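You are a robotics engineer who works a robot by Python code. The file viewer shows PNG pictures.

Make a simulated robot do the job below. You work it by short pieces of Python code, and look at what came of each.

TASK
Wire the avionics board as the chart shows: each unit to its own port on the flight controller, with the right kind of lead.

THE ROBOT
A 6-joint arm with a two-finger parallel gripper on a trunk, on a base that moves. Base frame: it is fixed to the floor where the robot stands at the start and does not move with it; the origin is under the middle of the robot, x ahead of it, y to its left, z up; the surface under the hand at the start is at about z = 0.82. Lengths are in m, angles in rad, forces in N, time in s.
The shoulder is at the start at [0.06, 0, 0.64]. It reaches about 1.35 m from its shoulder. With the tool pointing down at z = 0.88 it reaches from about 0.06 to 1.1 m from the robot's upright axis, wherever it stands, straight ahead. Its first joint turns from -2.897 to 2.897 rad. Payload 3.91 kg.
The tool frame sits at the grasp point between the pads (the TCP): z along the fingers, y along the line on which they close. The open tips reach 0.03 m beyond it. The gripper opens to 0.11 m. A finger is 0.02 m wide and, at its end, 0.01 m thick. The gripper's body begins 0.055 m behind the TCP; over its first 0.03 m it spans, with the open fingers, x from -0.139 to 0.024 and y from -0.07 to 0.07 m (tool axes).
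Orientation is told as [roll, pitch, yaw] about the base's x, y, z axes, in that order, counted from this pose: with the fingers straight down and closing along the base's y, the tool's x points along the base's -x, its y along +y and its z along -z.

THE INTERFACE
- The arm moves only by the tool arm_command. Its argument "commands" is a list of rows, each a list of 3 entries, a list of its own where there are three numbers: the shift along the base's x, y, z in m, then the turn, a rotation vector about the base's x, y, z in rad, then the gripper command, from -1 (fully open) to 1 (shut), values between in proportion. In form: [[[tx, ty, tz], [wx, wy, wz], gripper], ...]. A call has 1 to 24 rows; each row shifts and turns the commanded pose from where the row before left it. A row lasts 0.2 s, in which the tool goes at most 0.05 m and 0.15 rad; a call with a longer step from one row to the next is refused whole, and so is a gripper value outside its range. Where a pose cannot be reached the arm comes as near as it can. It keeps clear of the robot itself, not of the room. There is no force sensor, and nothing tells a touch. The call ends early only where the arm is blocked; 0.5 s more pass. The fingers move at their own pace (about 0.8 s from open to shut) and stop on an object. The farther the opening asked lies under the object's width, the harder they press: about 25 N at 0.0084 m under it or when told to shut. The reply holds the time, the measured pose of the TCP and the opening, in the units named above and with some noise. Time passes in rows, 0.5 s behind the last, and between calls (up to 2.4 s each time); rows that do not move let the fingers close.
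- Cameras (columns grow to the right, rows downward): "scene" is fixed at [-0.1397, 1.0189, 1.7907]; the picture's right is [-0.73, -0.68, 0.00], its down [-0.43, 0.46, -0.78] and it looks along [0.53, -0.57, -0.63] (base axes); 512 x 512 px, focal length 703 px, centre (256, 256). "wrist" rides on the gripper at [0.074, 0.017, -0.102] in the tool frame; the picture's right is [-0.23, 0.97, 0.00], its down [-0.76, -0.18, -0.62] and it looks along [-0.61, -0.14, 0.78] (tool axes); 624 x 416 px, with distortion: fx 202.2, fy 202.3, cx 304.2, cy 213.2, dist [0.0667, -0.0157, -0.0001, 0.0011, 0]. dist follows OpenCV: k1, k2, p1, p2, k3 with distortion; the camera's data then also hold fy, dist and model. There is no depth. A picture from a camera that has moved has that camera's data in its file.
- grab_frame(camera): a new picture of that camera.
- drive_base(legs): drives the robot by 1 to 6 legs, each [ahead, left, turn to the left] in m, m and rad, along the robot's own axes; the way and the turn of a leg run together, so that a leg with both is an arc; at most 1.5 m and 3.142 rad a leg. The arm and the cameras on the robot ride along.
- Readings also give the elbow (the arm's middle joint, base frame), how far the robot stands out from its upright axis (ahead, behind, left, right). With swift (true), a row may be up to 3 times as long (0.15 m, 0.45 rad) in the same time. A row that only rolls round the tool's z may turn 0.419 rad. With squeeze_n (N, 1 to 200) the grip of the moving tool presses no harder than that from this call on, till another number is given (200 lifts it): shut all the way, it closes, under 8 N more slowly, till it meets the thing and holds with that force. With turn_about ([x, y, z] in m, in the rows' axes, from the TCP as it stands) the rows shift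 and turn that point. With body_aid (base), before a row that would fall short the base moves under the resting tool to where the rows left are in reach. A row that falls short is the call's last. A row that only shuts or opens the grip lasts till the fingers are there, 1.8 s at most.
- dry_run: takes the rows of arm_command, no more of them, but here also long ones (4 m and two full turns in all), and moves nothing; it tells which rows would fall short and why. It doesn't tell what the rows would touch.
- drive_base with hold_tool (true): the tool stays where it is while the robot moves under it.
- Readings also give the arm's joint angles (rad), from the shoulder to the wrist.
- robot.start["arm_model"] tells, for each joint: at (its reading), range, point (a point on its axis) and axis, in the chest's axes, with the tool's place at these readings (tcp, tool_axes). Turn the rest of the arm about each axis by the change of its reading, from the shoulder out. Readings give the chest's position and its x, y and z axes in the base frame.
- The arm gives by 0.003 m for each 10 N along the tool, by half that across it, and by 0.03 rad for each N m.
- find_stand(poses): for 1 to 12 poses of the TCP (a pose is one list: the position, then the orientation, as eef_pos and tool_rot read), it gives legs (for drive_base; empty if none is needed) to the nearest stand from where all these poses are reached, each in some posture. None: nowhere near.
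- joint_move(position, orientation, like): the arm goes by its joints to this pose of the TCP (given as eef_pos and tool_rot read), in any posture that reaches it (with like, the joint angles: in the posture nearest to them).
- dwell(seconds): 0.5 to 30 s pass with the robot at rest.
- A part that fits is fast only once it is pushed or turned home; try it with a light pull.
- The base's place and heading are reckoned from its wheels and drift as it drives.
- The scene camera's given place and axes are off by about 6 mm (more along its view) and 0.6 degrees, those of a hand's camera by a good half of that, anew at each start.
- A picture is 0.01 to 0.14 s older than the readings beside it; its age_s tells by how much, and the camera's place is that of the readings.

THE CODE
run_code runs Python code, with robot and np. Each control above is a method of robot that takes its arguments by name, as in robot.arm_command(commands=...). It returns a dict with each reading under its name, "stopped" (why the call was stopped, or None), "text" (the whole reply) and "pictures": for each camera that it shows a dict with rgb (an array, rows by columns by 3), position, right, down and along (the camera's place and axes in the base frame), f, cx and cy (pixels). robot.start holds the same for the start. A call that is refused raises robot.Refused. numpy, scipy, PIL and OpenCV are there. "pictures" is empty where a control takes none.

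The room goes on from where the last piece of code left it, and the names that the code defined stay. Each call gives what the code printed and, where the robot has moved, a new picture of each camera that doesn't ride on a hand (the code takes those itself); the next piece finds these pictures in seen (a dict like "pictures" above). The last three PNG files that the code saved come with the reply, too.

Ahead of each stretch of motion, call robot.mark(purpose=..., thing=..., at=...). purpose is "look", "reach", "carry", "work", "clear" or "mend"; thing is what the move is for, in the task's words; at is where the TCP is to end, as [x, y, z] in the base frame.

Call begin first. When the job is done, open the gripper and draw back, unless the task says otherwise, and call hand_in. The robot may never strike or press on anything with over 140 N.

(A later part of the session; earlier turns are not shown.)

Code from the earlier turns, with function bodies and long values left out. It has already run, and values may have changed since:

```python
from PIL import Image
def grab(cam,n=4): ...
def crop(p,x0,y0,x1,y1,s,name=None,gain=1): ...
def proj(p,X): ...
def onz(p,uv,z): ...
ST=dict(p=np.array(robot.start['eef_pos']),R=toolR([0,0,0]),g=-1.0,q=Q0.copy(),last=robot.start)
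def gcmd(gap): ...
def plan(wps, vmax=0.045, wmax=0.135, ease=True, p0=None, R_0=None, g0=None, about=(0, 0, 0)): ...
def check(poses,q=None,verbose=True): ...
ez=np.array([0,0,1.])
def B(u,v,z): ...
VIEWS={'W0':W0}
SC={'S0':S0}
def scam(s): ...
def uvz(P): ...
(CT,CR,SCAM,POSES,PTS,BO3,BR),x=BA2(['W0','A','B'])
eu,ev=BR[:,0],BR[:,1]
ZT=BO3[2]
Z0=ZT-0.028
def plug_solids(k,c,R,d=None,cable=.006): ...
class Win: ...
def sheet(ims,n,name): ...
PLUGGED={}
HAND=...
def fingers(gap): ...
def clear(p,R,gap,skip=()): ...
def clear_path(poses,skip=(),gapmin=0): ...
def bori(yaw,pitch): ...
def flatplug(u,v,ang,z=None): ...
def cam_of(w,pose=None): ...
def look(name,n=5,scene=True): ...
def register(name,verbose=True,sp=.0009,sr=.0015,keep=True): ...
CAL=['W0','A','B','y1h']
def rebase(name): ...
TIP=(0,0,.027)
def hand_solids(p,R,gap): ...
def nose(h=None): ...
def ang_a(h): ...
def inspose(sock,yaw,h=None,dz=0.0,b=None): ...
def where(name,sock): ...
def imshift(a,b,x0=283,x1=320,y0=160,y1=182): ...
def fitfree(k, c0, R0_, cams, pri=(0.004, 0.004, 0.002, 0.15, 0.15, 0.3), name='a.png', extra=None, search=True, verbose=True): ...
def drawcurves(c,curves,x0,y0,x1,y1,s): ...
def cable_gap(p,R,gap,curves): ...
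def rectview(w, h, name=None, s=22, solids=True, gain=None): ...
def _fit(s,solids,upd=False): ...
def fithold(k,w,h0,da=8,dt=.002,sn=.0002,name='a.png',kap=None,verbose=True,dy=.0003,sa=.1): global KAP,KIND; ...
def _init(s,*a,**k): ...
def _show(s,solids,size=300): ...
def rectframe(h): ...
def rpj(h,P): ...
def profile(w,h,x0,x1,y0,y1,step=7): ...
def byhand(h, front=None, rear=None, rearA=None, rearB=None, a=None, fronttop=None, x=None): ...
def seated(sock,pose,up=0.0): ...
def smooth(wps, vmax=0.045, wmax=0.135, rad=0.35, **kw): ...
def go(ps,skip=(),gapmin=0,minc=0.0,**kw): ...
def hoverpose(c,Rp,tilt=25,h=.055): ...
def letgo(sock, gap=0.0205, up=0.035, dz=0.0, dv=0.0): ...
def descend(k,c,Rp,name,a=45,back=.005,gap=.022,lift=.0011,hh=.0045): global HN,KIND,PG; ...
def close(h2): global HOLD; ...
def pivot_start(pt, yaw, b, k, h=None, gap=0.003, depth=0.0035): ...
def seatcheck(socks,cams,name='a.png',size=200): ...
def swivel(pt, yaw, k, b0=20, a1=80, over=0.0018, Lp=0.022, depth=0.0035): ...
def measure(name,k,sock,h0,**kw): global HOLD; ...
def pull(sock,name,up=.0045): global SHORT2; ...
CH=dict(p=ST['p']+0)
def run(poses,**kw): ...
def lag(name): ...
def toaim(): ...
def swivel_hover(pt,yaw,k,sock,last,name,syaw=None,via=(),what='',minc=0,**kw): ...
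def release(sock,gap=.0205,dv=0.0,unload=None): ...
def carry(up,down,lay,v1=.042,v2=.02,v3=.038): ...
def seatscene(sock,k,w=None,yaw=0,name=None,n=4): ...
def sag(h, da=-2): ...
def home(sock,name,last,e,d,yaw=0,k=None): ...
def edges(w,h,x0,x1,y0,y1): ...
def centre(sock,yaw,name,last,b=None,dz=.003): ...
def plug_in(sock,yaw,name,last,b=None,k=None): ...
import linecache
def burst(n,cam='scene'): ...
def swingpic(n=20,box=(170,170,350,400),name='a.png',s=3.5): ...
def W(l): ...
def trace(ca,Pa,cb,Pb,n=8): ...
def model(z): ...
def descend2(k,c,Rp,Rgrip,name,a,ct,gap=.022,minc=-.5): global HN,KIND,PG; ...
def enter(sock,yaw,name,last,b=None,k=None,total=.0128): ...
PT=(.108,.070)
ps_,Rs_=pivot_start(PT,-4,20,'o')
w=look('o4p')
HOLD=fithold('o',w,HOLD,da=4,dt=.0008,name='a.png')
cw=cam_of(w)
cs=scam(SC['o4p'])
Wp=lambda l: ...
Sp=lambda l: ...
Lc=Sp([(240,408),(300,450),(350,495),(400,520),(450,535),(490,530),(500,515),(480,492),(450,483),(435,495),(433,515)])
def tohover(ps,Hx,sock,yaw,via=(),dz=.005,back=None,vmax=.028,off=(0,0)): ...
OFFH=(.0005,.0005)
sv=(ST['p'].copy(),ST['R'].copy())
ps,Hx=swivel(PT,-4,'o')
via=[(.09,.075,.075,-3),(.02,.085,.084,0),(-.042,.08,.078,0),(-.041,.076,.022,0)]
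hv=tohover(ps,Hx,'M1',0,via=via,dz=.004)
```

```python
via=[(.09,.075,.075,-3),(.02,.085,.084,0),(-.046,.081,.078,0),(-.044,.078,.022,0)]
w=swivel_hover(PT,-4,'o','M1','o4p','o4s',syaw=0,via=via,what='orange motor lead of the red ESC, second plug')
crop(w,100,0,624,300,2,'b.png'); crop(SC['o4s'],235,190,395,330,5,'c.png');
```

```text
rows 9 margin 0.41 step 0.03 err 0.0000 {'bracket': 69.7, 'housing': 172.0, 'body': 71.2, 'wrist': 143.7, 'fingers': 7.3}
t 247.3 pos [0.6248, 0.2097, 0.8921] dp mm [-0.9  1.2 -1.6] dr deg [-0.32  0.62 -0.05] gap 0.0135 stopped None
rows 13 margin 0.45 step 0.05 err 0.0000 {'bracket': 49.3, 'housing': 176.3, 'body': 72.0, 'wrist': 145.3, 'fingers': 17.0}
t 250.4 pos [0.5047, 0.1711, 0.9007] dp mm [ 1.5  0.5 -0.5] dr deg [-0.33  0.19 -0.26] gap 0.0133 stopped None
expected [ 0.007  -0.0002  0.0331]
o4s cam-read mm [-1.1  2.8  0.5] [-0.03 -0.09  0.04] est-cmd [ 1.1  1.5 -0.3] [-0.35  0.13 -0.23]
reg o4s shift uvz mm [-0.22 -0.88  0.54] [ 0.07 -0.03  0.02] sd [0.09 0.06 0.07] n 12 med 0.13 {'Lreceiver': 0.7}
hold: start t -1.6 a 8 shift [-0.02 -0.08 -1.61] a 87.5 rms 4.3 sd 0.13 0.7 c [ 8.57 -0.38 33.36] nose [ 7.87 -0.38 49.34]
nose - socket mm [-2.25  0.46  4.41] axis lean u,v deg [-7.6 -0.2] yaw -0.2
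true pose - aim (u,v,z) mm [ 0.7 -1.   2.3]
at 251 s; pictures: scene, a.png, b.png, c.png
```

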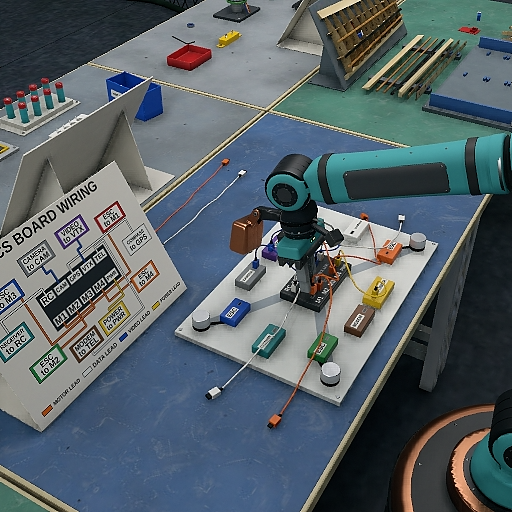

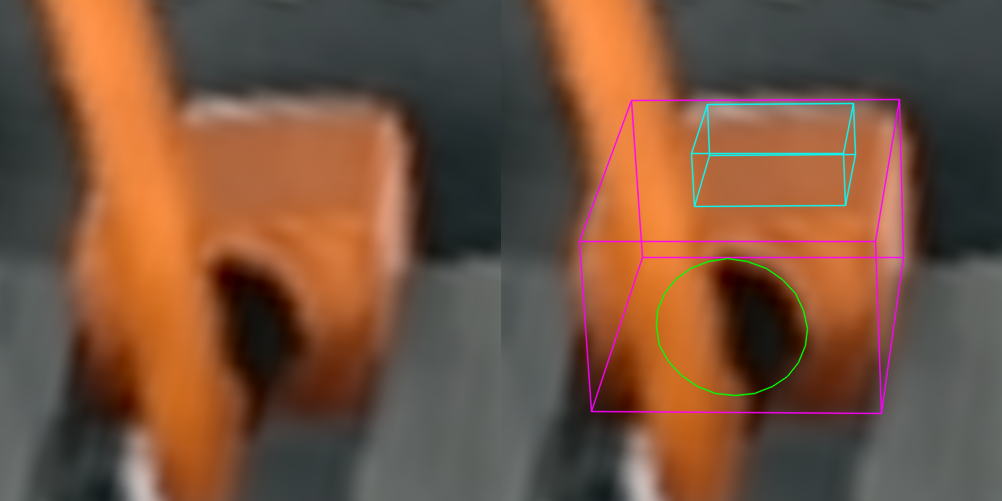

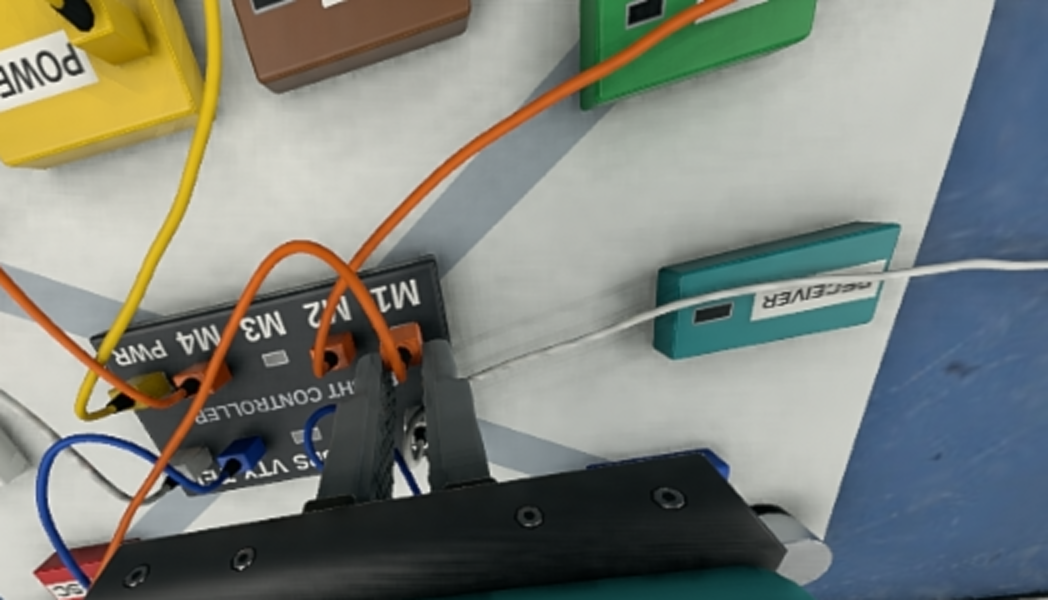

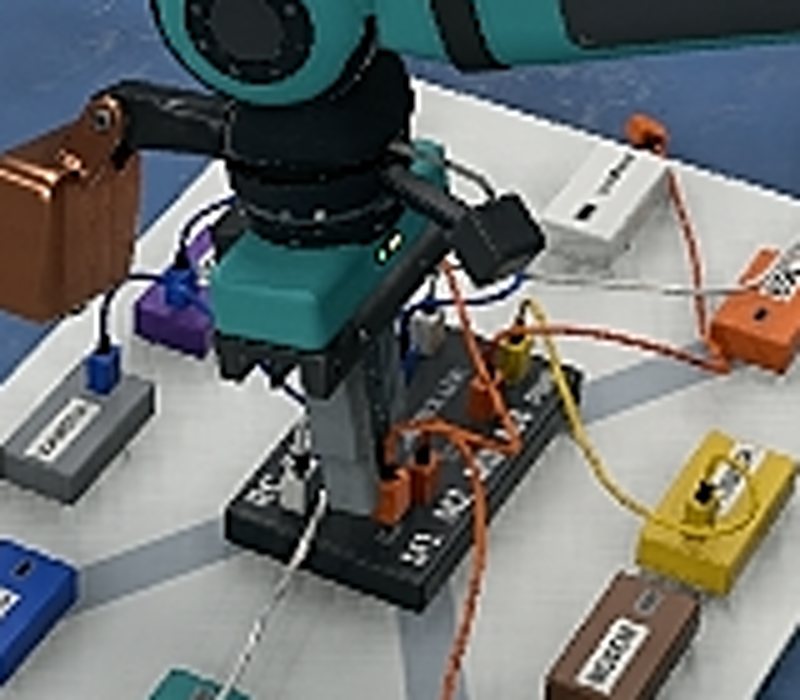

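```python
def depthscene(k,w,h,name='a.png',n=16,rng=(-.004,.0031)):
    s_,_=grab('scene',n); cs=scam(s_); p,R=w['pose']; H=hand_solids(p,R,w['gap']); r=h[0]-CT; r/=np.linalg.norm(r)
    def model(s,dx=np.zeros(3)): S=plug_solids(k,p+R@(h[0]+r*s)+dx,R@h[1],cable=.003); return S+H
    win=Win(cs,model(0),p+R@h[0],grow=2,rad=.022,ss=6,sig=.5); ss=np.arange(*rng,.0005)
    c=np.array([np.sqrt(np.mean(win.fit(model(s))**2)) for s in ss]); s=ss[c.argmin()]; print('depth shift mm %.1f'%(s*1e3),c.round(1))
    if name: sheet([win.show(model(s),400)],1,name)
    return (h[0]+r*s,h[1])
Hd=depthscene('o',w,HOLD)
profile(w,HOLD,290,370,85,430,8)
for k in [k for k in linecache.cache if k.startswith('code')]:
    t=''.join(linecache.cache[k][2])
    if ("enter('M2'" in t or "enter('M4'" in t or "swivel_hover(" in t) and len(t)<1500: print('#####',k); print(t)
```

```text
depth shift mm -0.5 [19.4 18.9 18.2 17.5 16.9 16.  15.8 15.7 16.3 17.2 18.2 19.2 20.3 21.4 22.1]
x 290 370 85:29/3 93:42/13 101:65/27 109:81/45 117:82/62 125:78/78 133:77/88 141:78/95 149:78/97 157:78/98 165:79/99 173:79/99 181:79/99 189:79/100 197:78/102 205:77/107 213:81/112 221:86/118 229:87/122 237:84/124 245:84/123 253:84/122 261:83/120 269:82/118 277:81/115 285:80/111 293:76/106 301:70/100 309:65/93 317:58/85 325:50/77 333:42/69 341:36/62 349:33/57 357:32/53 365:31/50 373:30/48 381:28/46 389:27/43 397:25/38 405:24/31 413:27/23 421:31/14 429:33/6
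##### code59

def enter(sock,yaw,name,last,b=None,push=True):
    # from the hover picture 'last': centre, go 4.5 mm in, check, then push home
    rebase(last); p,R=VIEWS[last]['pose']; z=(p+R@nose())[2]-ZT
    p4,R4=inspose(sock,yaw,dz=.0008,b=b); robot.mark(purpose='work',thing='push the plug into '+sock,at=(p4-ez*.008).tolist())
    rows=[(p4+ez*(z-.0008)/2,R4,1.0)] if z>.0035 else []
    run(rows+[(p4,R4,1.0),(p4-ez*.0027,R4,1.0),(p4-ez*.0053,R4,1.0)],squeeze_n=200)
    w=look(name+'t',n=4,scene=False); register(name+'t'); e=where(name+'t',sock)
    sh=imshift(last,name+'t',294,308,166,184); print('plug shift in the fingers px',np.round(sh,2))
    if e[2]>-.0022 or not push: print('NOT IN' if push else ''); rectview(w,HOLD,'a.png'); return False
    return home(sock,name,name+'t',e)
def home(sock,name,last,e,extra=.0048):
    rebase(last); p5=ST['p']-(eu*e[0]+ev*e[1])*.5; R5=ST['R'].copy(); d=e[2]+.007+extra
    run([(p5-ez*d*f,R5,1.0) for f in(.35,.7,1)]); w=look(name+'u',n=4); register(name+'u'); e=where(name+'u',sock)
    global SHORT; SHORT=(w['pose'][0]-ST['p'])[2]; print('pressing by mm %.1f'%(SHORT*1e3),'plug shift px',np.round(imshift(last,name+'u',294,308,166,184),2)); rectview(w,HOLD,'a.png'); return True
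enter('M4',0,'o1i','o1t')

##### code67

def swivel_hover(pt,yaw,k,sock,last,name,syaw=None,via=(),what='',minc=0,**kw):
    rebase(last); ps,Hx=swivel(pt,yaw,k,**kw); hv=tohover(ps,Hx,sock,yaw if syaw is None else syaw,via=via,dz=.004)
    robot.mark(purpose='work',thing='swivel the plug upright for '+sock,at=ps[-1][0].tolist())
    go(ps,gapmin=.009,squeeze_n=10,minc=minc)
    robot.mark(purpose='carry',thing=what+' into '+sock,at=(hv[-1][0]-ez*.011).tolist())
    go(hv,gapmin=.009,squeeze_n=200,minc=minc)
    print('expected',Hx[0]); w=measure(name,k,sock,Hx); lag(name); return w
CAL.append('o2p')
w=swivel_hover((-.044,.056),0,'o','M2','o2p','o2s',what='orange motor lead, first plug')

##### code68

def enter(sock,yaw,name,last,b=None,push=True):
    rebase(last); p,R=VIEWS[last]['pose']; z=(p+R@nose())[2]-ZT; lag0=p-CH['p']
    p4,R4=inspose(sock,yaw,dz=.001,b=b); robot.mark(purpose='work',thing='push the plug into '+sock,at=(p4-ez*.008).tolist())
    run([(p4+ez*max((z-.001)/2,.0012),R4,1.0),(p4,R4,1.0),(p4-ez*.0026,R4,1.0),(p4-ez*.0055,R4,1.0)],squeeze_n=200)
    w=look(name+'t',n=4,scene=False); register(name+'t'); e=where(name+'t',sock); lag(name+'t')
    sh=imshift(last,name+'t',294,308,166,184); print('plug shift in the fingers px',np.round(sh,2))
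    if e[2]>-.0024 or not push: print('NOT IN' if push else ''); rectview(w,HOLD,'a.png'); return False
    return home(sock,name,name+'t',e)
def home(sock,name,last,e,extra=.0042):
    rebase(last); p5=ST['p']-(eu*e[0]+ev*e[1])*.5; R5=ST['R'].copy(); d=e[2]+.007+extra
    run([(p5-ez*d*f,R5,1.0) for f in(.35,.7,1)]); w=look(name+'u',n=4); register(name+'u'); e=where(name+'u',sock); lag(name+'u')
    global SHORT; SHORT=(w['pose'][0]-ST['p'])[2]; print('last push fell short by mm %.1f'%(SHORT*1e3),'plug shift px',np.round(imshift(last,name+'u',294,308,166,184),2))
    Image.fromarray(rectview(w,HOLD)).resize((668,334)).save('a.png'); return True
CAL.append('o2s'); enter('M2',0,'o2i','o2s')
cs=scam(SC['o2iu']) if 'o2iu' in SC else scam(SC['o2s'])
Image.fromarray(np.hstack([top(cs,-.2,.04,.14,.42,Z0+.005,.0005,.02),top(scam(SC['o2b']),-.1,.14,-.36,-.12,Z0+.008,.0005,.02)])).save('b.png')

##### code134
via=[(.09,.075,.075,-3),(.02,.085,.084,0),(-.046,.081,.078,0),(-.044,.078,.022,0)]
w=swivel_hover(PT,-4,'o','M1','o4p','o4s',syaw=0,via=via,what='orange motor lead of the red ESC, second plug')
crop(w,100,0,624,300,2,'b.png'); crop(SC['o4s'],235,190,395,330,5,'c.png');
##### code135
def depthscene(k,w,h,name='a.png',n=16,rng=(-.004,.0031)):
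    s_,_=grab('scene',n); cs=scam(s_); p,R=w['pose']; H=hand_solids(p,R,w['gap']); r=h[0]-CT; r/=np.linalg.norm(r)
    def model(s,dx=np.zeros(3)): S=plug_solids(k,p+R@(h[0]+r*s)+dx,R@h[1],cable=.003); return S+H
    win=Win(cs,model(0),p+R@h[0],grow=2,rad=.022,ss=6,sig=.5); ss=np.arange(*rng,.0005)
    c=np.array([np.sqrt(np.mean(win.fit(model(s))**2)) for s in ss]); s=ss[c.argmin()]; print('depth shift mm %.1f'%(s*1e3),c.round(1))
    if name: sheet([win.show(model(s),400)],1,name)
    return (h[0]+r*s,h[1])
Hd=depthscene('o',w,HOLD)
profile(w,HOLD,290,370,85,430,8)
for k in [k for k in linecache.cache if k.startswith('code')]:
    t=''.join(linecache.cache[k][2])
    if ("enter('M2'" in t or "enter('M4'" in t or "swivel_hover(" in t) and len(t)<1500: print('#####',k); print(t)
at 251 s; pictures: a.png
```

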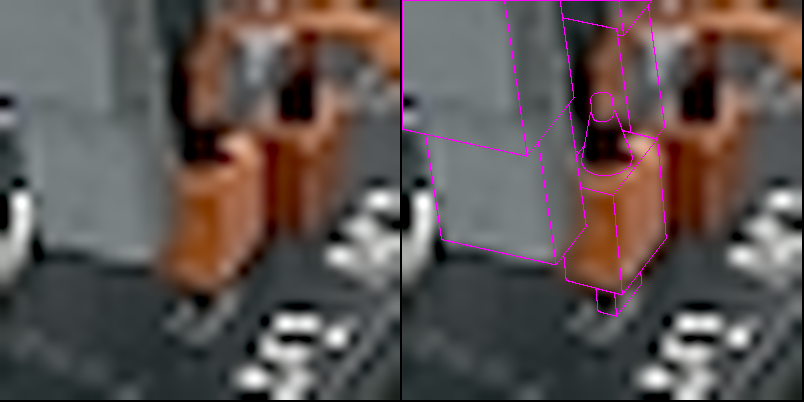

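```python
Hb=byhand(HOLD,front=102,rear=324); r=Hb[0]-CT; r/=np.linalg.norm(r); HOLD=(Hb[0]-r*.0006,Hb[1]); where('o4s','M1')
CAL.append('o4s'); e=centre('M1',0,'o4ic','o4s',dz=.003); rectview(VIEWS['o4ic'],HOLD,'a.png');
print(np.round(imshift('o4s','o4ic',298,310,166,186),2))
```

```text
by hand: a 86.4 c [ 8.6  -0.38 33.36] nose [ 7.59 -0.38 49.33] res [-0. -0.  0. -0.]
nose - socket mm [-2.14  0.52  4.95] axis lean u,v deg [-6.5 -0.2] yaw -0.2
t 251.3 pos [0.5013, 0.1702, 0.8997] dp mm [ 0.2  0.5 -1.3] dr deg [0.09 0.13 0.26] gap 0.0133 stopped None
o4ic cam-read mm [-1.   0.6  0.7] [ 0.07 -0.12  0.02] est-cmd [-0.2  0.7 -1.1] [0.14 0.05 0.27]
nose - socket mm [-0.4  -0.3   2.72] axis lean u,v deg [-0.   0.2] yaw 0.3
true pose - aim (u,v,z) mm [ 0.5 -1.3  2. ]
[0.07 0.05 0.98]
at 251 s; pictures: scene, a.png
```

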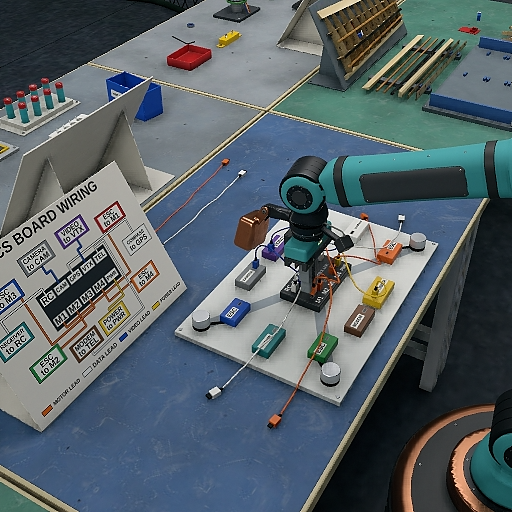

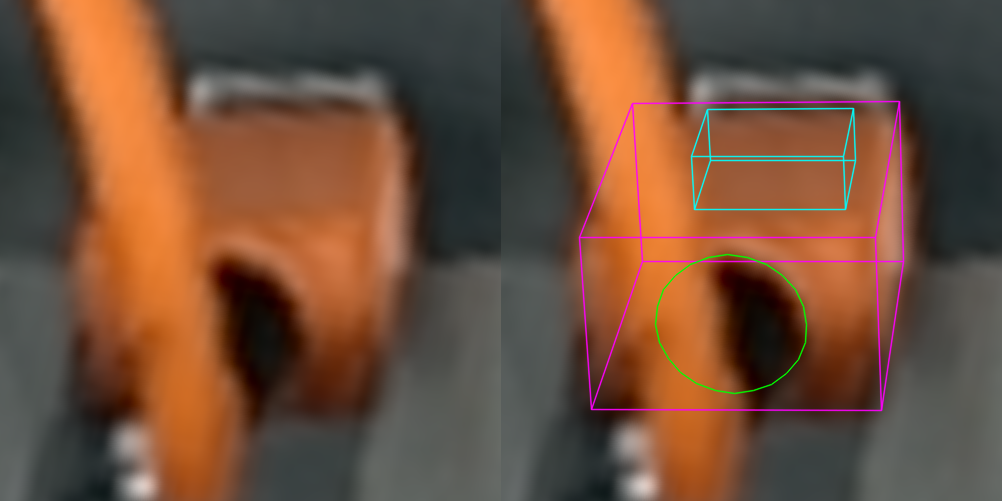

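```python
HOLD=byhand(HOLD,front=106,rear=323); where('o4ic','M1')
ok=enter('M1',0,'o4i','o4ic',b=3.8,total=.0125); print(ok)
```

```text
by hand: a 85.4 c [ 8.8  -0.32 32.82] nose [ 7.53 -0.32 48.77] res [-0. -0.  0. -0.]
nose - socket mm [-0.07 -0.3   2.72] axis lean u,v deg [0.9 0.2] yaw 0.3
t 252.4 pos [0.5008, 0.1693, 0.8934] dp mm [-0.2 -0.4  1.9] dr deg [ 0.08  0.17 -0.15] gap 0.0133 stopped None
o4it cam-read mm [-0.8  1.4 -0.4] [-0.01 -0.05 -0.14] est-cmd [-0.4  0.1  1.8] [ 0.07  0.14 -0.24]
reg o4it shift uvz mm [ 0.34 -0.58  0.59] [0.04 0.03 0.05] sd [0.09 0.07 0.07] n 9 med 0.18 {'Lreceiver': 0.7, 'M3': 0.4}
nose - socket mm [-0.3  -0.29 -4.13] axis lean u,v deg [0.6 0.1] yaw -0.2
true pose - aim (u,v,z) mm [ 0.4 -1.7  4.3]
plug shift in the fingers px [ 0.16 -0.    0.98]
t 253.2 pos [0.4996, 0.1685, 0.8887] dp mm [-1.4 -1.2  3.2] dr deg [ 0.23  0.03 -0.21] gap 0.0133 stopped None
o4iu cam-read mm [ 0.5  1.8 -0.4] [-0.04 -0.13 -0.04] est-cmd [-1.2 -0.6  3.1] [ 0.2  -0.06 -0.24]
reg o4iu shift uvz mm [ 1.12 -0.53  1.23] [0.05 0.03 0.01] sd [0.09 0.07 0.07] n 9 med 0.23 {'Lreceiver': 0.6, 'M3': 0.4}
nose - socket mm [-0.19 -0.62 -8.21] axis lean u,v deg [0.9 0.2] yaw -0.2
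true pose - aim (u,v,z) mm [ 0.3 -2.1  6.3]
pressing mm 4.3 plug shift px [0.29 0.06 0.95]
M1 scene: above seat 0.5 mm [19. 17. 16. 17. 19. 20. 21. 21.]
True
at 253 s; pictures: scene
```

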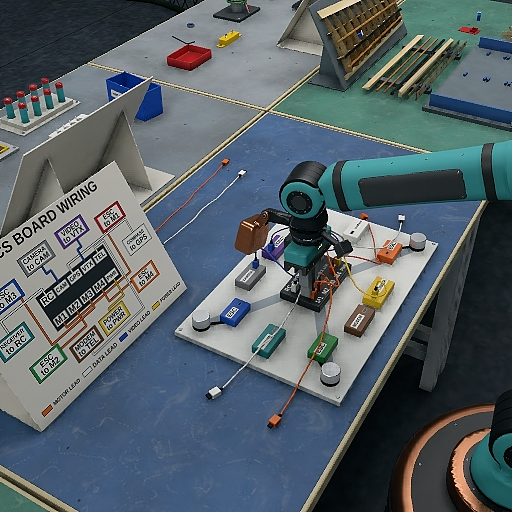

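```python
PLUGGED['M1']='o'
cw=cam_of(VIEWS['b4h']); P=onz(cw,np.array([[100+692/2,369/2]]),Z0+.0045)[0]; print(uvz(P))
c2=cam_of(VIEWS['o3h']); print(proj(c2,P))
cW,RW=fitfree('w',*flatplug(*uvz(P)[:2],90),[cw,c2],pri=(.005,.005,.0002,.005,.005,.2),name='a.png')
ph,Rh=hoverpose(cW,RW,tilt=42,h=.045); print(clear(ph,Rh,.023)); q=uvz(ph+HAND['bracket']@Rh.T); print(q.min(0),q.max(0))
crop(VIEWS['o4iu'],100,0,624,330,2,'b.png');
```

```text
[0.3643 0.0608 0.8243]
[303.6841 184.4309]
free w uv [361.1  57.7] above board -7.5 table 4.5 az 90.5 nose down 0.2 roll -0.1 rms 5.4 sd [0.17 0.17 0.1 ] [0.3 0.3 0.7]
{'bracket': 177.5, 'housing': 86.3, 'body': 98.5, 'wrist': 131.5, 'fingers': 45.1}
[0.3097 0.036  0.9973] [0.3832 0.1107 1.067 ]
at 253 s; pictures: a.png, b.png
```

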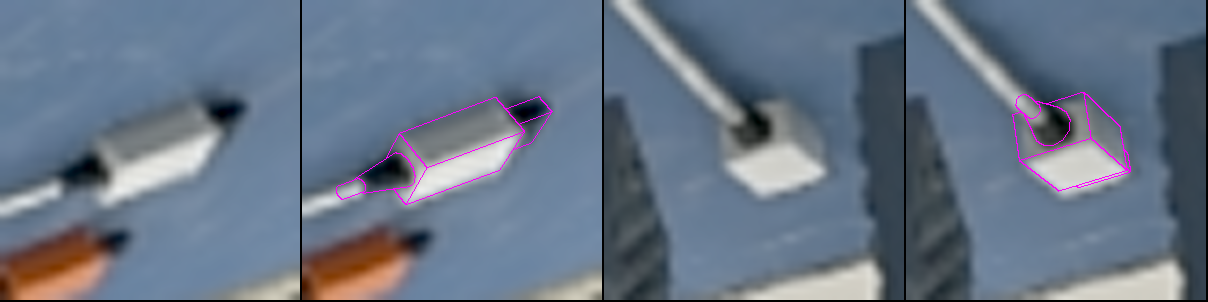

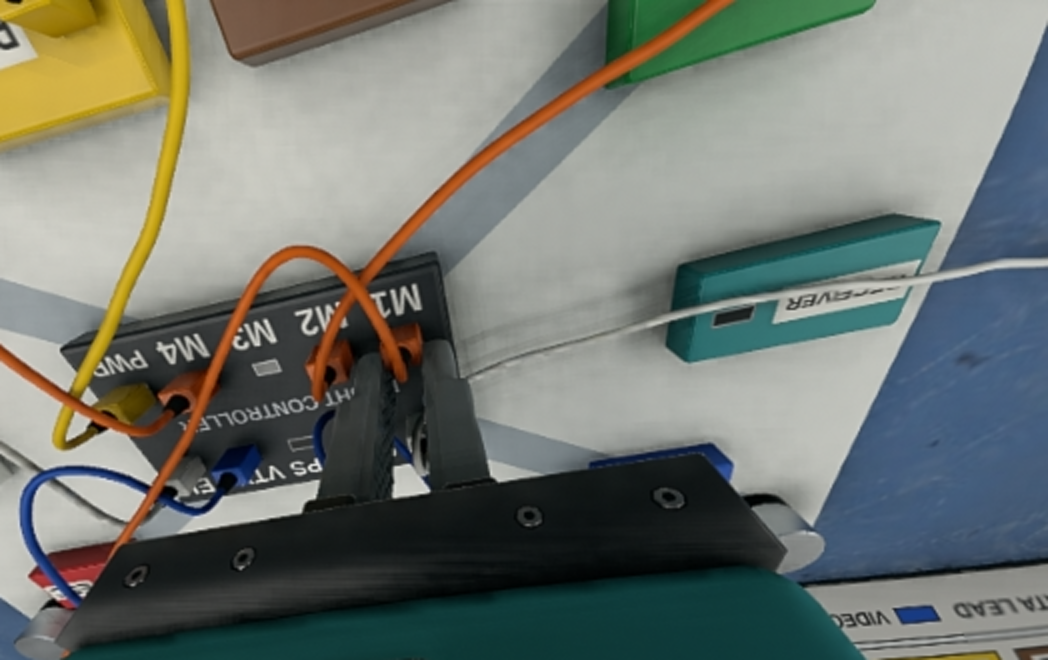

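```python
p0,R_0=release('M1',gap=.0195,unload=.0035,dv=0.0005)
robot.mark(purpose='reach',thing='white data lead for GPS, first plug',at=(cW+ez*.025).tolist())
go(smooth([(p0+ez*.095,bori(0,2),None),(B(.2,-.01,1.0),bori(45,-22),gcmd(.023)),(B(.33,.012,.935),bori(86,-40),gcmd(.023)),(ph,Rh,gcmd(.023))],about=TIP,wmax=.145),skip=('M1',))
w=look('w3h'); register('w3h'); lag('w3h')
cW,RW=fitfree('w',cW,RW,[cam_of(w),cw],pri=(.005,.005,.001,.005,.005,.2),name='a.png')
s_,_=grab('scene',6); cs=scam(s_); seatcheck(['M1'],[cs],name=None); crop(cs,235,190,395,330,6,'c.png');
```

```text
t 254.2 pos [0.5, 0.1699, 0.9015] dp mm [-0.1 -1.5  1.5] dr deg [ 0.05  0.29 -0.32] gap 0.0201 stopped None
rows 16 margin 0.55 step 0.18 err 0.0000 {'bracket': 82.1, 'housing': 86.3, 'body': 80.7, 'wrist': 131.5, 'fingers': 26.8}
t 258.0 pos [0.8671, 0.2328, 0.8956] dp mm [ 0.6 -0.2  2. ] dr deg [-0.09  0.11  0.09] gap 0.023 stopped None
w3h cam-read mm [ 0.8  1.5 -0. ] [-0.    0.05  0.02] est-cmd [0.9 0.3 2. ] [-0.09  0.15  0.1 ]
no features
true pose - aim (u,v,z) mm [0.9 0.1 2. ]
free w uv [360.   60.4] above board -7.2 table 4.8 az 90.5 nose down 0.2 roll -0.3 rms 5.0 sd [0.06 0.14 0.08] [0.3 0.2 0.3]
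M1 above seat mm -0.24 rms 7.2;
at 258 s; pictures: scene, a.png, c.png
```

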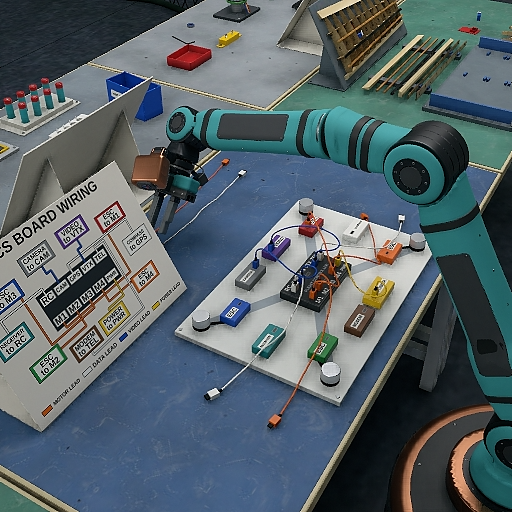

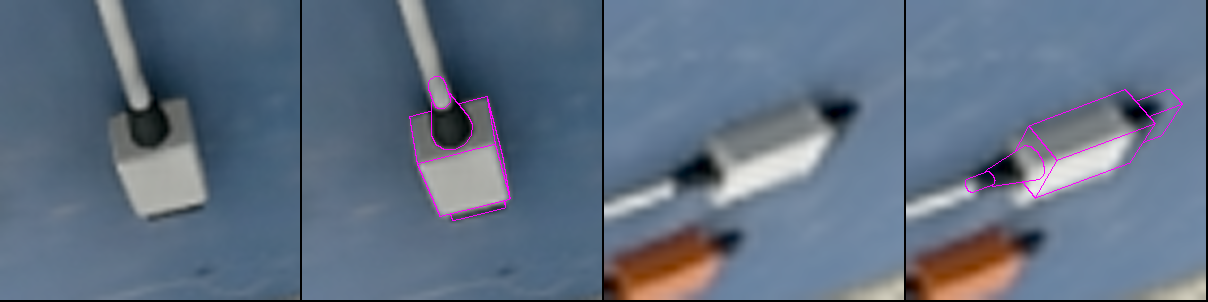

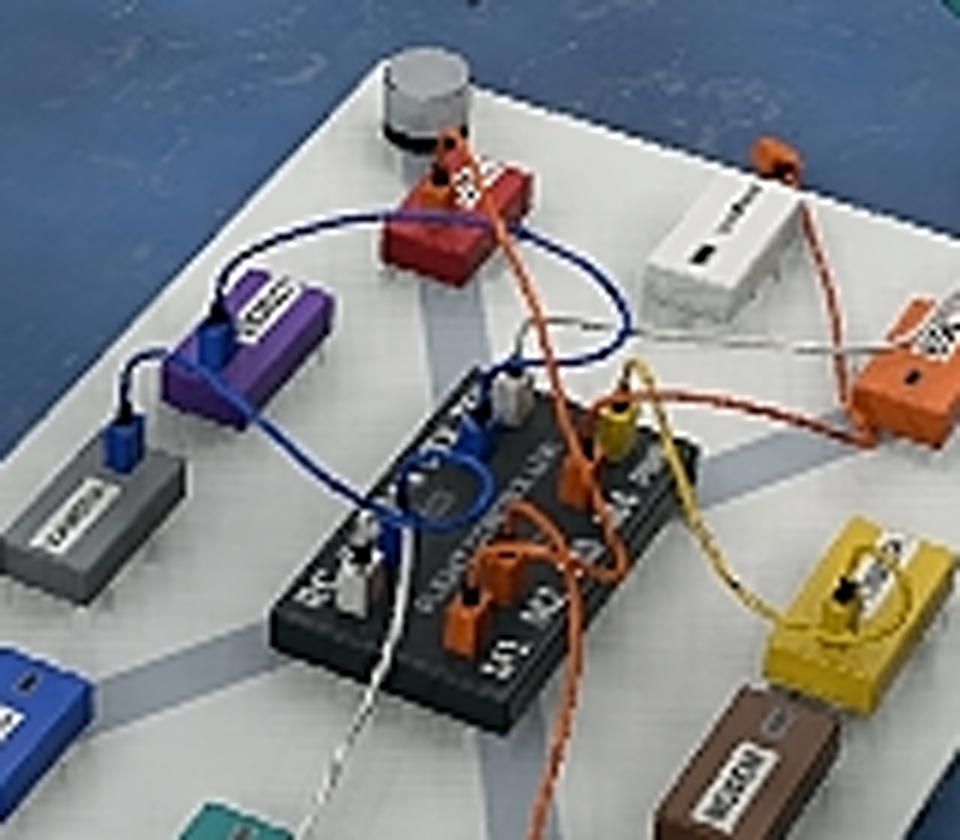

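```python
cW,RW=fitfree('w',np.r_[cW[:2],Z0+.0045],RW,[cam_of(w)],pri=(.005,.005,.0004,.005,.005,.2),name=None,search=False)
rebase('w3h'); ST['p']=ST['p']*.7+CH['p']*.3; h2=descend('w',cW,RW,'w3g',a=55.5,back=.0048,lift=.0015); lag('w3g'); Image.open('a.png').resize((668,334)).save('b.png')
d=HN[1].T@(h2[0]-HN[0]); assert np.abs(d).max()<.0025
close(h2); w=look('w3c',n=3,scene=False); print(w['gap']); HOLD=fithold('w',w,HOLD,da=0,dt=.0012,name='a.png',sn=.0001); toaim()
cw=cam_of(VIEWS['o4iu']); cs2=scam(SC['o4iu']); Wp=lambda l:np.array(l)/2+[100,0]; Sp=lambda l:np.array(l)/6+[235,190]
print('orange',trace(cw,Wp([(385,325),(350,275),(300,252),(255,285),(225,345),(195,420),(160,480),(120,545)]),cs,Sp([(472,590),(480,555),(520,548),(570,565),(610,578),(622,560),(600,500),(570,420),(540,320),(500,235),(460,140)])).round(0))
```

```text
free w uv [360.1  61.1] above board -7.4 table 4.6 az 90.4 nose down -0.2 roll -0.4 rms 4.1 sd [0.07 0.32 0.21] [0.3 0.2 0.3]
rows 4 margin 0.55 step 0.08 err 0.0000 {'bracket': 138.2, 'housing': 6.8, 'body': 37.8, 'wrist': 55.6, 'fingers': 1.6}
t 259.2 pos [0.8658, 0.2273, 0.8451] dp mm [-0.6 -1.3 -1.1] dr deg [ 0.24 -0.21 -0.28] gap 0.023 stopped None
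w3g cam-read mm [-0.3  0.4  1.4] [0.05 0.03 0.03] est-cmd [-0.7 -1.1 -0.6] [ 0.28 -0.19 -0.26]
plug off its planned place (along, across, up) mm [ 1.02 -0.7   1.35]
true pose - aim (u,v,z) mm [-0.3 -0.9  0.8]
t 260.3 pos [0.8659, 0.2264, 0.8457] dp mm [-1.3 -2.4 -0.5] dr deg [ 0.22 -0.08 -0.21] gap 0.0129 stopped None
w3c cam-read mm [0.2 1.2 0.4] [0.05 0.01 0.  ] est-cmd [-1.3 -1.9 -0.4] [ 0.25 -0.07 -0.21]
0.0129
hold: start t 0.4 a 0 shift [ 0.   -0.13  0.35] a 54.8 rms 4.3 sd 0.05 0.5 c [ 2.33 -0.43 32.13] nose [-6.89 -0.43 45.21]
orange [[-44.  59.  48.   0.]
 [-57.  53.  43.   0.]
 [-63.  40.  32.   0.]
 [-53.  13.   8.   0.]
 [-20. -33. -37.   0.]
 [-27.  -5.  49.   1.]
 [-10. -26.  52.   2.]
 [ 13. -53.  55.   0.]]
at 260 s; pictures: scene, b.png, a.png
```

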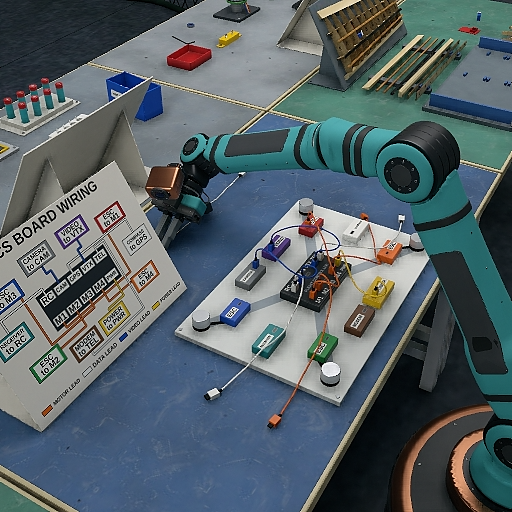

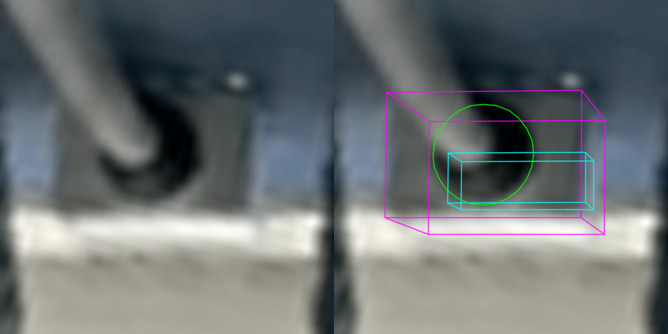

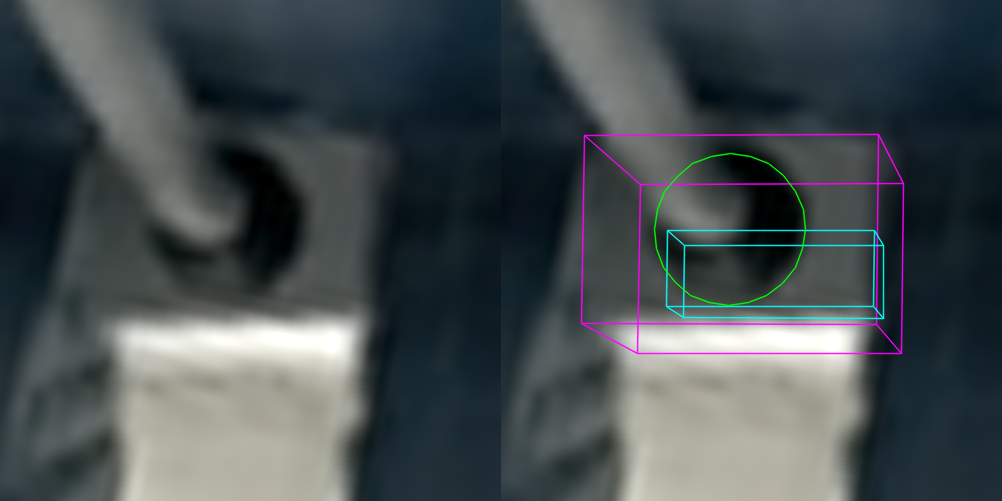

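```python
HOLD=sag(HOLD,-1.0); b=90-ang_a(HOLD); pH,RH=inspose('GPS',0,dz=.0045,b=b-.3)
ps=carry([(.35,.03,.875,86,-48),(.25,-.04,.975,48,-14),(.11,-.008,.975,8,22),(pH+ez*.055+eu*.012,RH),(pH,RH)],[],[],v1=.038)
robot.mark(purpose='carry',thing='white data lead, first plug into GPS',at=(pH-ez*.012).tolist())
go(ps,gapmin=.014); w=measure('w3s','w','GPS',HOLD,da=4,dt=.0012,sn=.0001); lag('w3s'); crop(w,0,0,624,300,2,'c.png');
```

```text
rows 20 margin 0.11 step 0.14 err 0.0000 {'bracket': 30.2, 'housing': 12.6, 'body': 42.3, 'wrist': 61.1, 'fingers': 5.2}
t 264.9 pos [0.5634, 0.1237, 0.8954] dp mm [ 1.3 -0.2  0.4] dr deg [-0.41 -0.06  0.22] gap 0.0129 stopped None
w3s cam-read mm [ 0.   1.2 -0.3] [ 0.07 -0.14  0.06] est-cmd [1.3 0.2 0.3] [-0.36 -0.16  0.26]
reg w3s shift uvz mm [ 0.28 -0.22  1.01] [0.02 0.01 0.  ] sd [0.08 0.07 0.09] n 10 med 0.08 {}
hold: start t -0.4 a 0 shift [ 0.01 -0.23 -0.32] a 52.4 rms 5.0 sd 0.06 0.4 c [ 2.52 -0.53 32.27] nose [-7.24 -0.53 44.96]
nose - socket mm [ 1.62 -0.79  5.78] axis lean u,v deg [ 1.8 -0.4] yaw 0.3
true pose - aim (u,v,z) mm [ 1.6 -0.3  1.3]
at 266 s; pictures: scene, a.png, c.png
```

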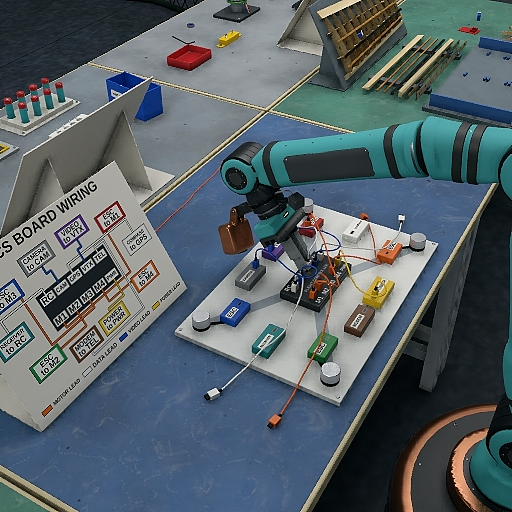

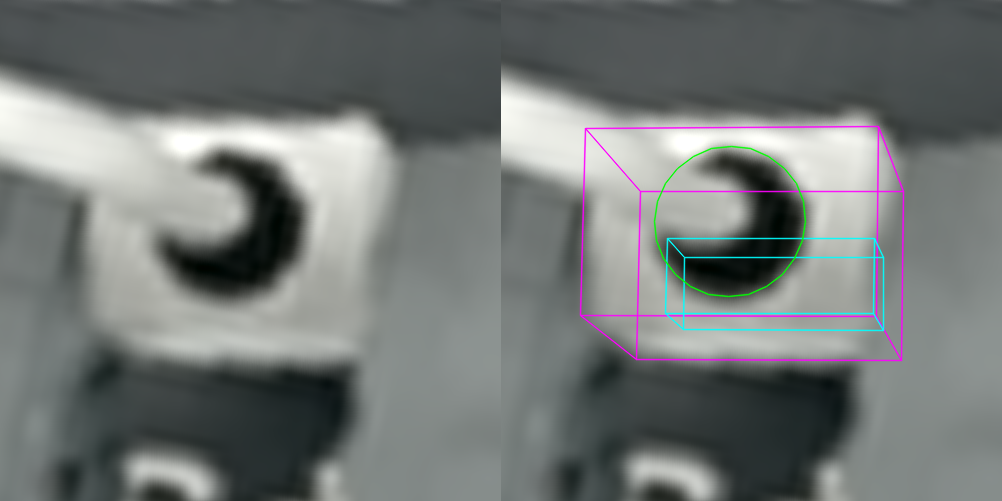

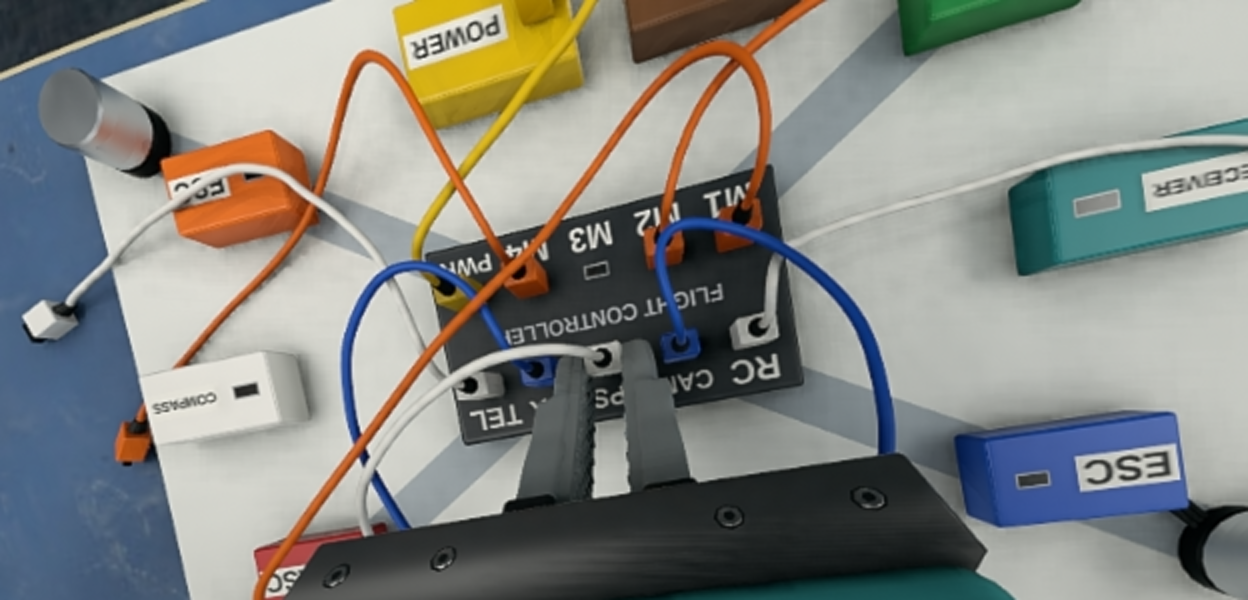

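```python
p,R=inspose('GPS',0,dz=-.0077,b=37.1); print(clear(p,R,.014),check([(p,R,1)],verbose=False)[1])
CAL.append('w3s'); ok=plug_in('GPS',0,'w3i','w3s',b=37.1); print(ok)
```

```text
{'bracket': 14.8, 'housing': 160.4, 'body': 71.8, 'wrist': 108.2, 'fingers': 2.9} 0.1997499266986409
t 267.8 pos [0.5624, 0.1238, 0.8926] dp mm [-0.4 -0.4 -0.5] dr deg [ 0.35 -0.31 -0.29] gap 0.0129 stopped None
w3ic cam-read mm [-0.2  1.1 -0.3] [-0.08  0.03  0.05] est-cmd [-0.5 -0.  -0.5] [ 0.29 -0.28 -0.25]
nose - socket mm [-0.53 -0.79  2.64] axis lean u,v deg [0.8 0.2] yaw -0.2
true pose - aim (u,v,z) mm [ 0.9 -1.3  1.1]
t 269.0 pos [0.5626, 0.1245, 0.8859] dp mm [-0.2  0.3  2.3] dr deg [-0.18  0.17 -0.09] gap 0.0129 stopped None
w3it cam-read mm [ 0.9  0.2 -1. ] [-0.17 -0.03 -0.15] est-cmd [0.1 0.4 2. ] [-0.3   0.14 -0.19]
reg w3it shift uvz mm [ 0.62 -0.6  -0.11] [0.1  0.03 0.03] sd [0.07 0.06 0.08] n 10 med 0.09 {'M3': 0.4}
nose - socket mm [ 0.54 -0.33 -4.53] axis lean u,v deg [ 0.3 -0.2] yaw -0.2
true pose - aim (u,v,z) mm [ 1.7 -1.6  3. ]
plug shift in the fingers px [-0.02 -0.03  0.99]
t 269.9 pos [0.5628, 0.1231, 0.8787] dp mm [-0.  -1.1  1.4] dr deg [-0.22  0.57 -0.18] gap 0.0129 stopped None
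w3iu cam-read mm [-0.3  3.7  1.7] [-0.05 -0.13  0.02] est-cmd [-0.1  0.2  2. ] [-0.26  0.48 -0.17]
reg w3iu shift uvz mm [ 0.93 -0.47  1.06] [-0.01  0.    0.03] sd [0.06 0.06 0.08] n 10 med 0.06 {}
nose - socket mm [ 0.36 -0.34 -9.51] axis lean u,v deg [-0.  -0.2] yaw -0.1
true pose - aim (u,v,z) mm [ 1.8 -1.5  4.2]
pressing mm 3.1 plug shift px [-0.03 -0.04  0.99]
GPS scene: above seat 0.0 mm [31. 29. 29. 30. 32. 32. 31. 30.]
True
at 270 s; pictures: scene
```

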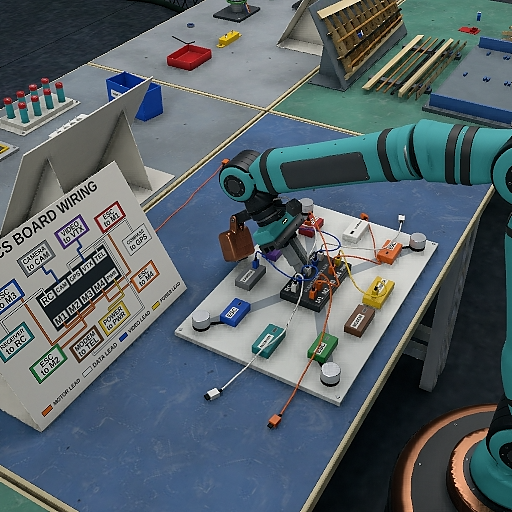

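```python
def more(sock,name,d=.0025,k=None):
    run([(ST['p']-ez*d,ST['R'],1.0)]); w=look(name,n=4); register(name,verbose=False); e=where(name,sock); lag(name); print('pressing mm %.1f'%((w['pose'][0]-ST['p'])[2]*1e3)); return e
more('GPS','w3iv')
cs=scam(SC['w3iv']); crop(cs,235,150,395,320,5,'c.png'); crop(VIEWS['w3iv'],0,120,312,416,3,'b.png');
```

```text
t 270.3 pos [0.5628, 0.1231, 0.8786] dp mm [-0.  -1.1  3.8] dr deg [-0.13  0.59 -0.08] gap 0.0129 stopped None
w3iv cam-read mm [-0.9  2.   1.1] [-0.01  0.02 -0.08] est-cmd [-0.3 -0.4  4.2] [-0.14  0.6  -0.14]
nose - socket mm [ 0.35 -0.33 -9.6 ] axis lean u,v deg [-0.1 -0.1] yaw -0.1
true pose - aim (u,v,z) mm [ 1.8 -1.6  6.5]
pressing mm 5.5
at 270 s; pictures: scene, c.png, b.png
```

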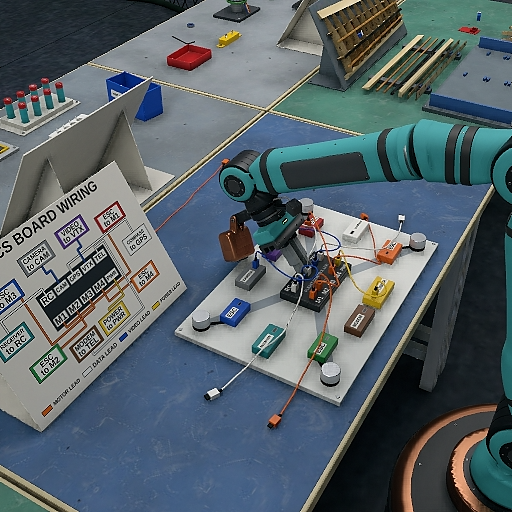

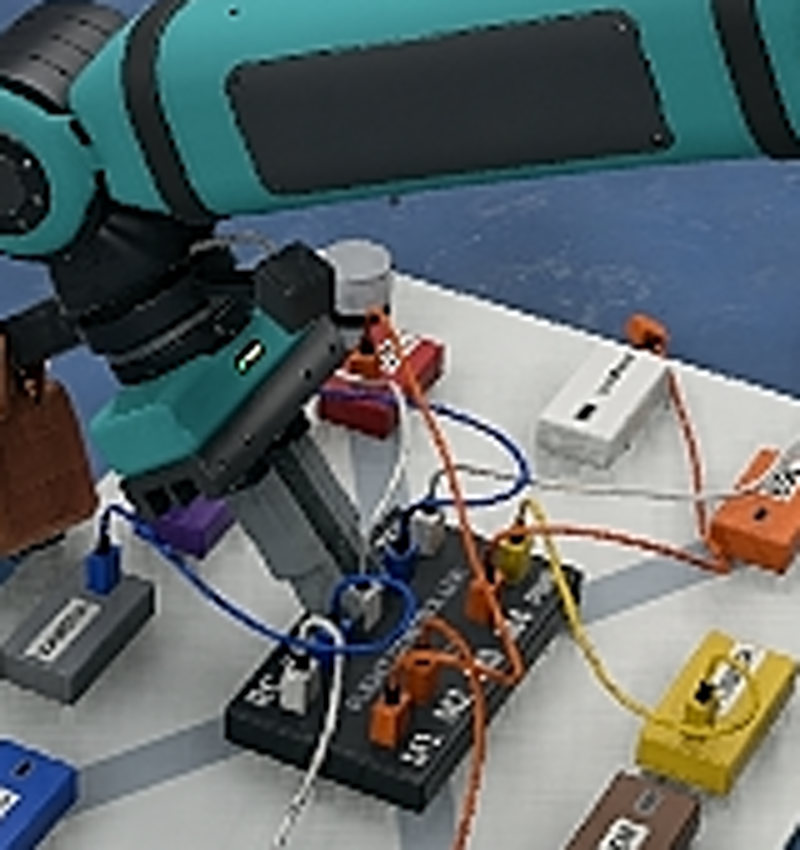

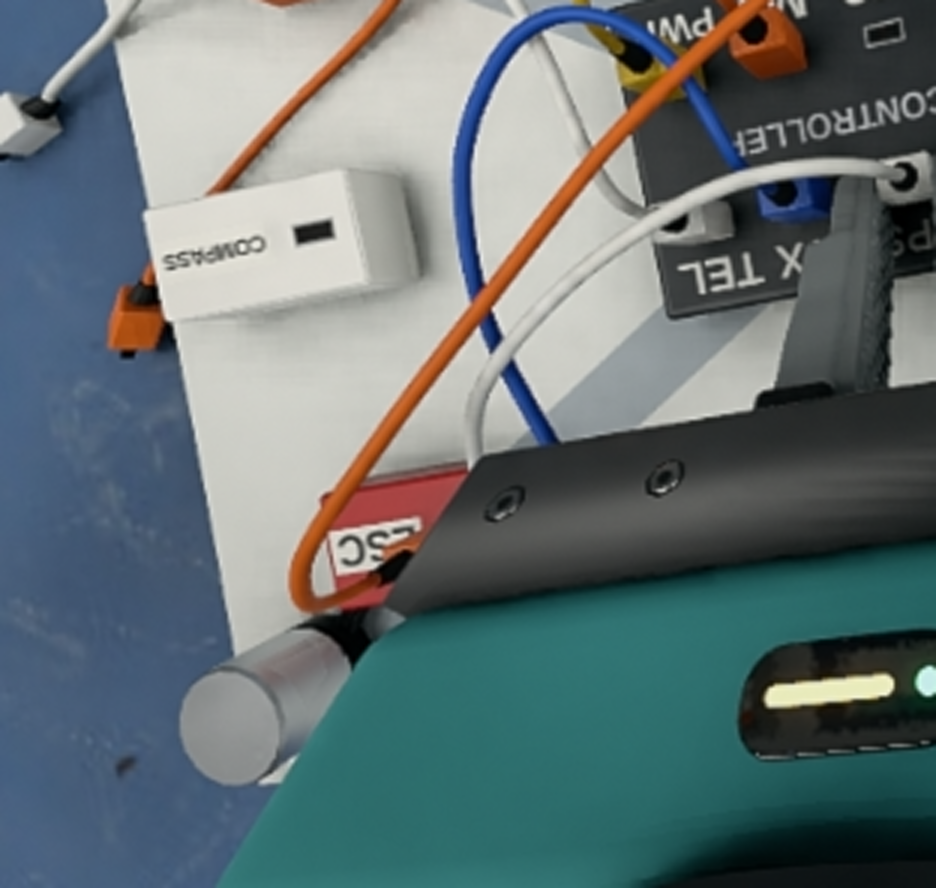

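```python
PLUGGED['GPS']='w'
cX,RX=flatplug(.222,-.178,-42); ph,Rh=hoverpose(cX,RX,tilt=18,h=.085)
p0,R_0=release('GPS',gap=.0195,unload=.0048,dv=0.0005)
robot.mark(purpose='reach',thing='white data lead of GPS, second plug for the compass',at=(cX+ez*.025).tolist())
go(smooth([(p0+ez*.085+eu*.035,bori(0,28),None),(B(.16,-.09,.995),bori(-22,4),gcmd(.023)),(ph,Rh,gcmd(.023))],about=TIP,wmax=.145),skip=('GPS',))
w=look('w4h'); register('w4h'); lag('w4h'); cs=scam(SC['w4h']); seatcheck(['GPS'],[cs],name=None)
crop(w,100,0,624,300,2,'b.png'); crop(cs,235,150,395,320,5,'c.png');
```

```text
t 271.4 pos [0.5614, 0.1259, 0.8918] dp mm [-0.1  0.2  0.3] dr deg [-0.35  0.3  -0.04] gap 0.0199 stopped None
rows 11 margin 0.16 step 0.12 err 0.0000 {'bracket': 31.8, 'housing': 153.5, 'body': 85.4, 'wrist': 124.8, 'fingers': 5.9}
t 274.0 pos [0.7745, -0.0086, 0.937] dp mm [ 1.2  0.  -1.1] dr deg [0.23 0.41 0.04] gap 0.0224 stopped None
w4h cam-read mm [ 0.3 -0.6  1.9] [-0.04 -0.13 -0.08] est-cmd [ 1.3 -0.2 -0.5] [ 0.2   0.32 -0.02]
no features
true pose - aim (u,v,z) mm [ 1.2 -0.5 -0.5]
GPS above seat mm -0.08 rms 15.2;
at 274 s; pictures: scene, b.png, c.png
```

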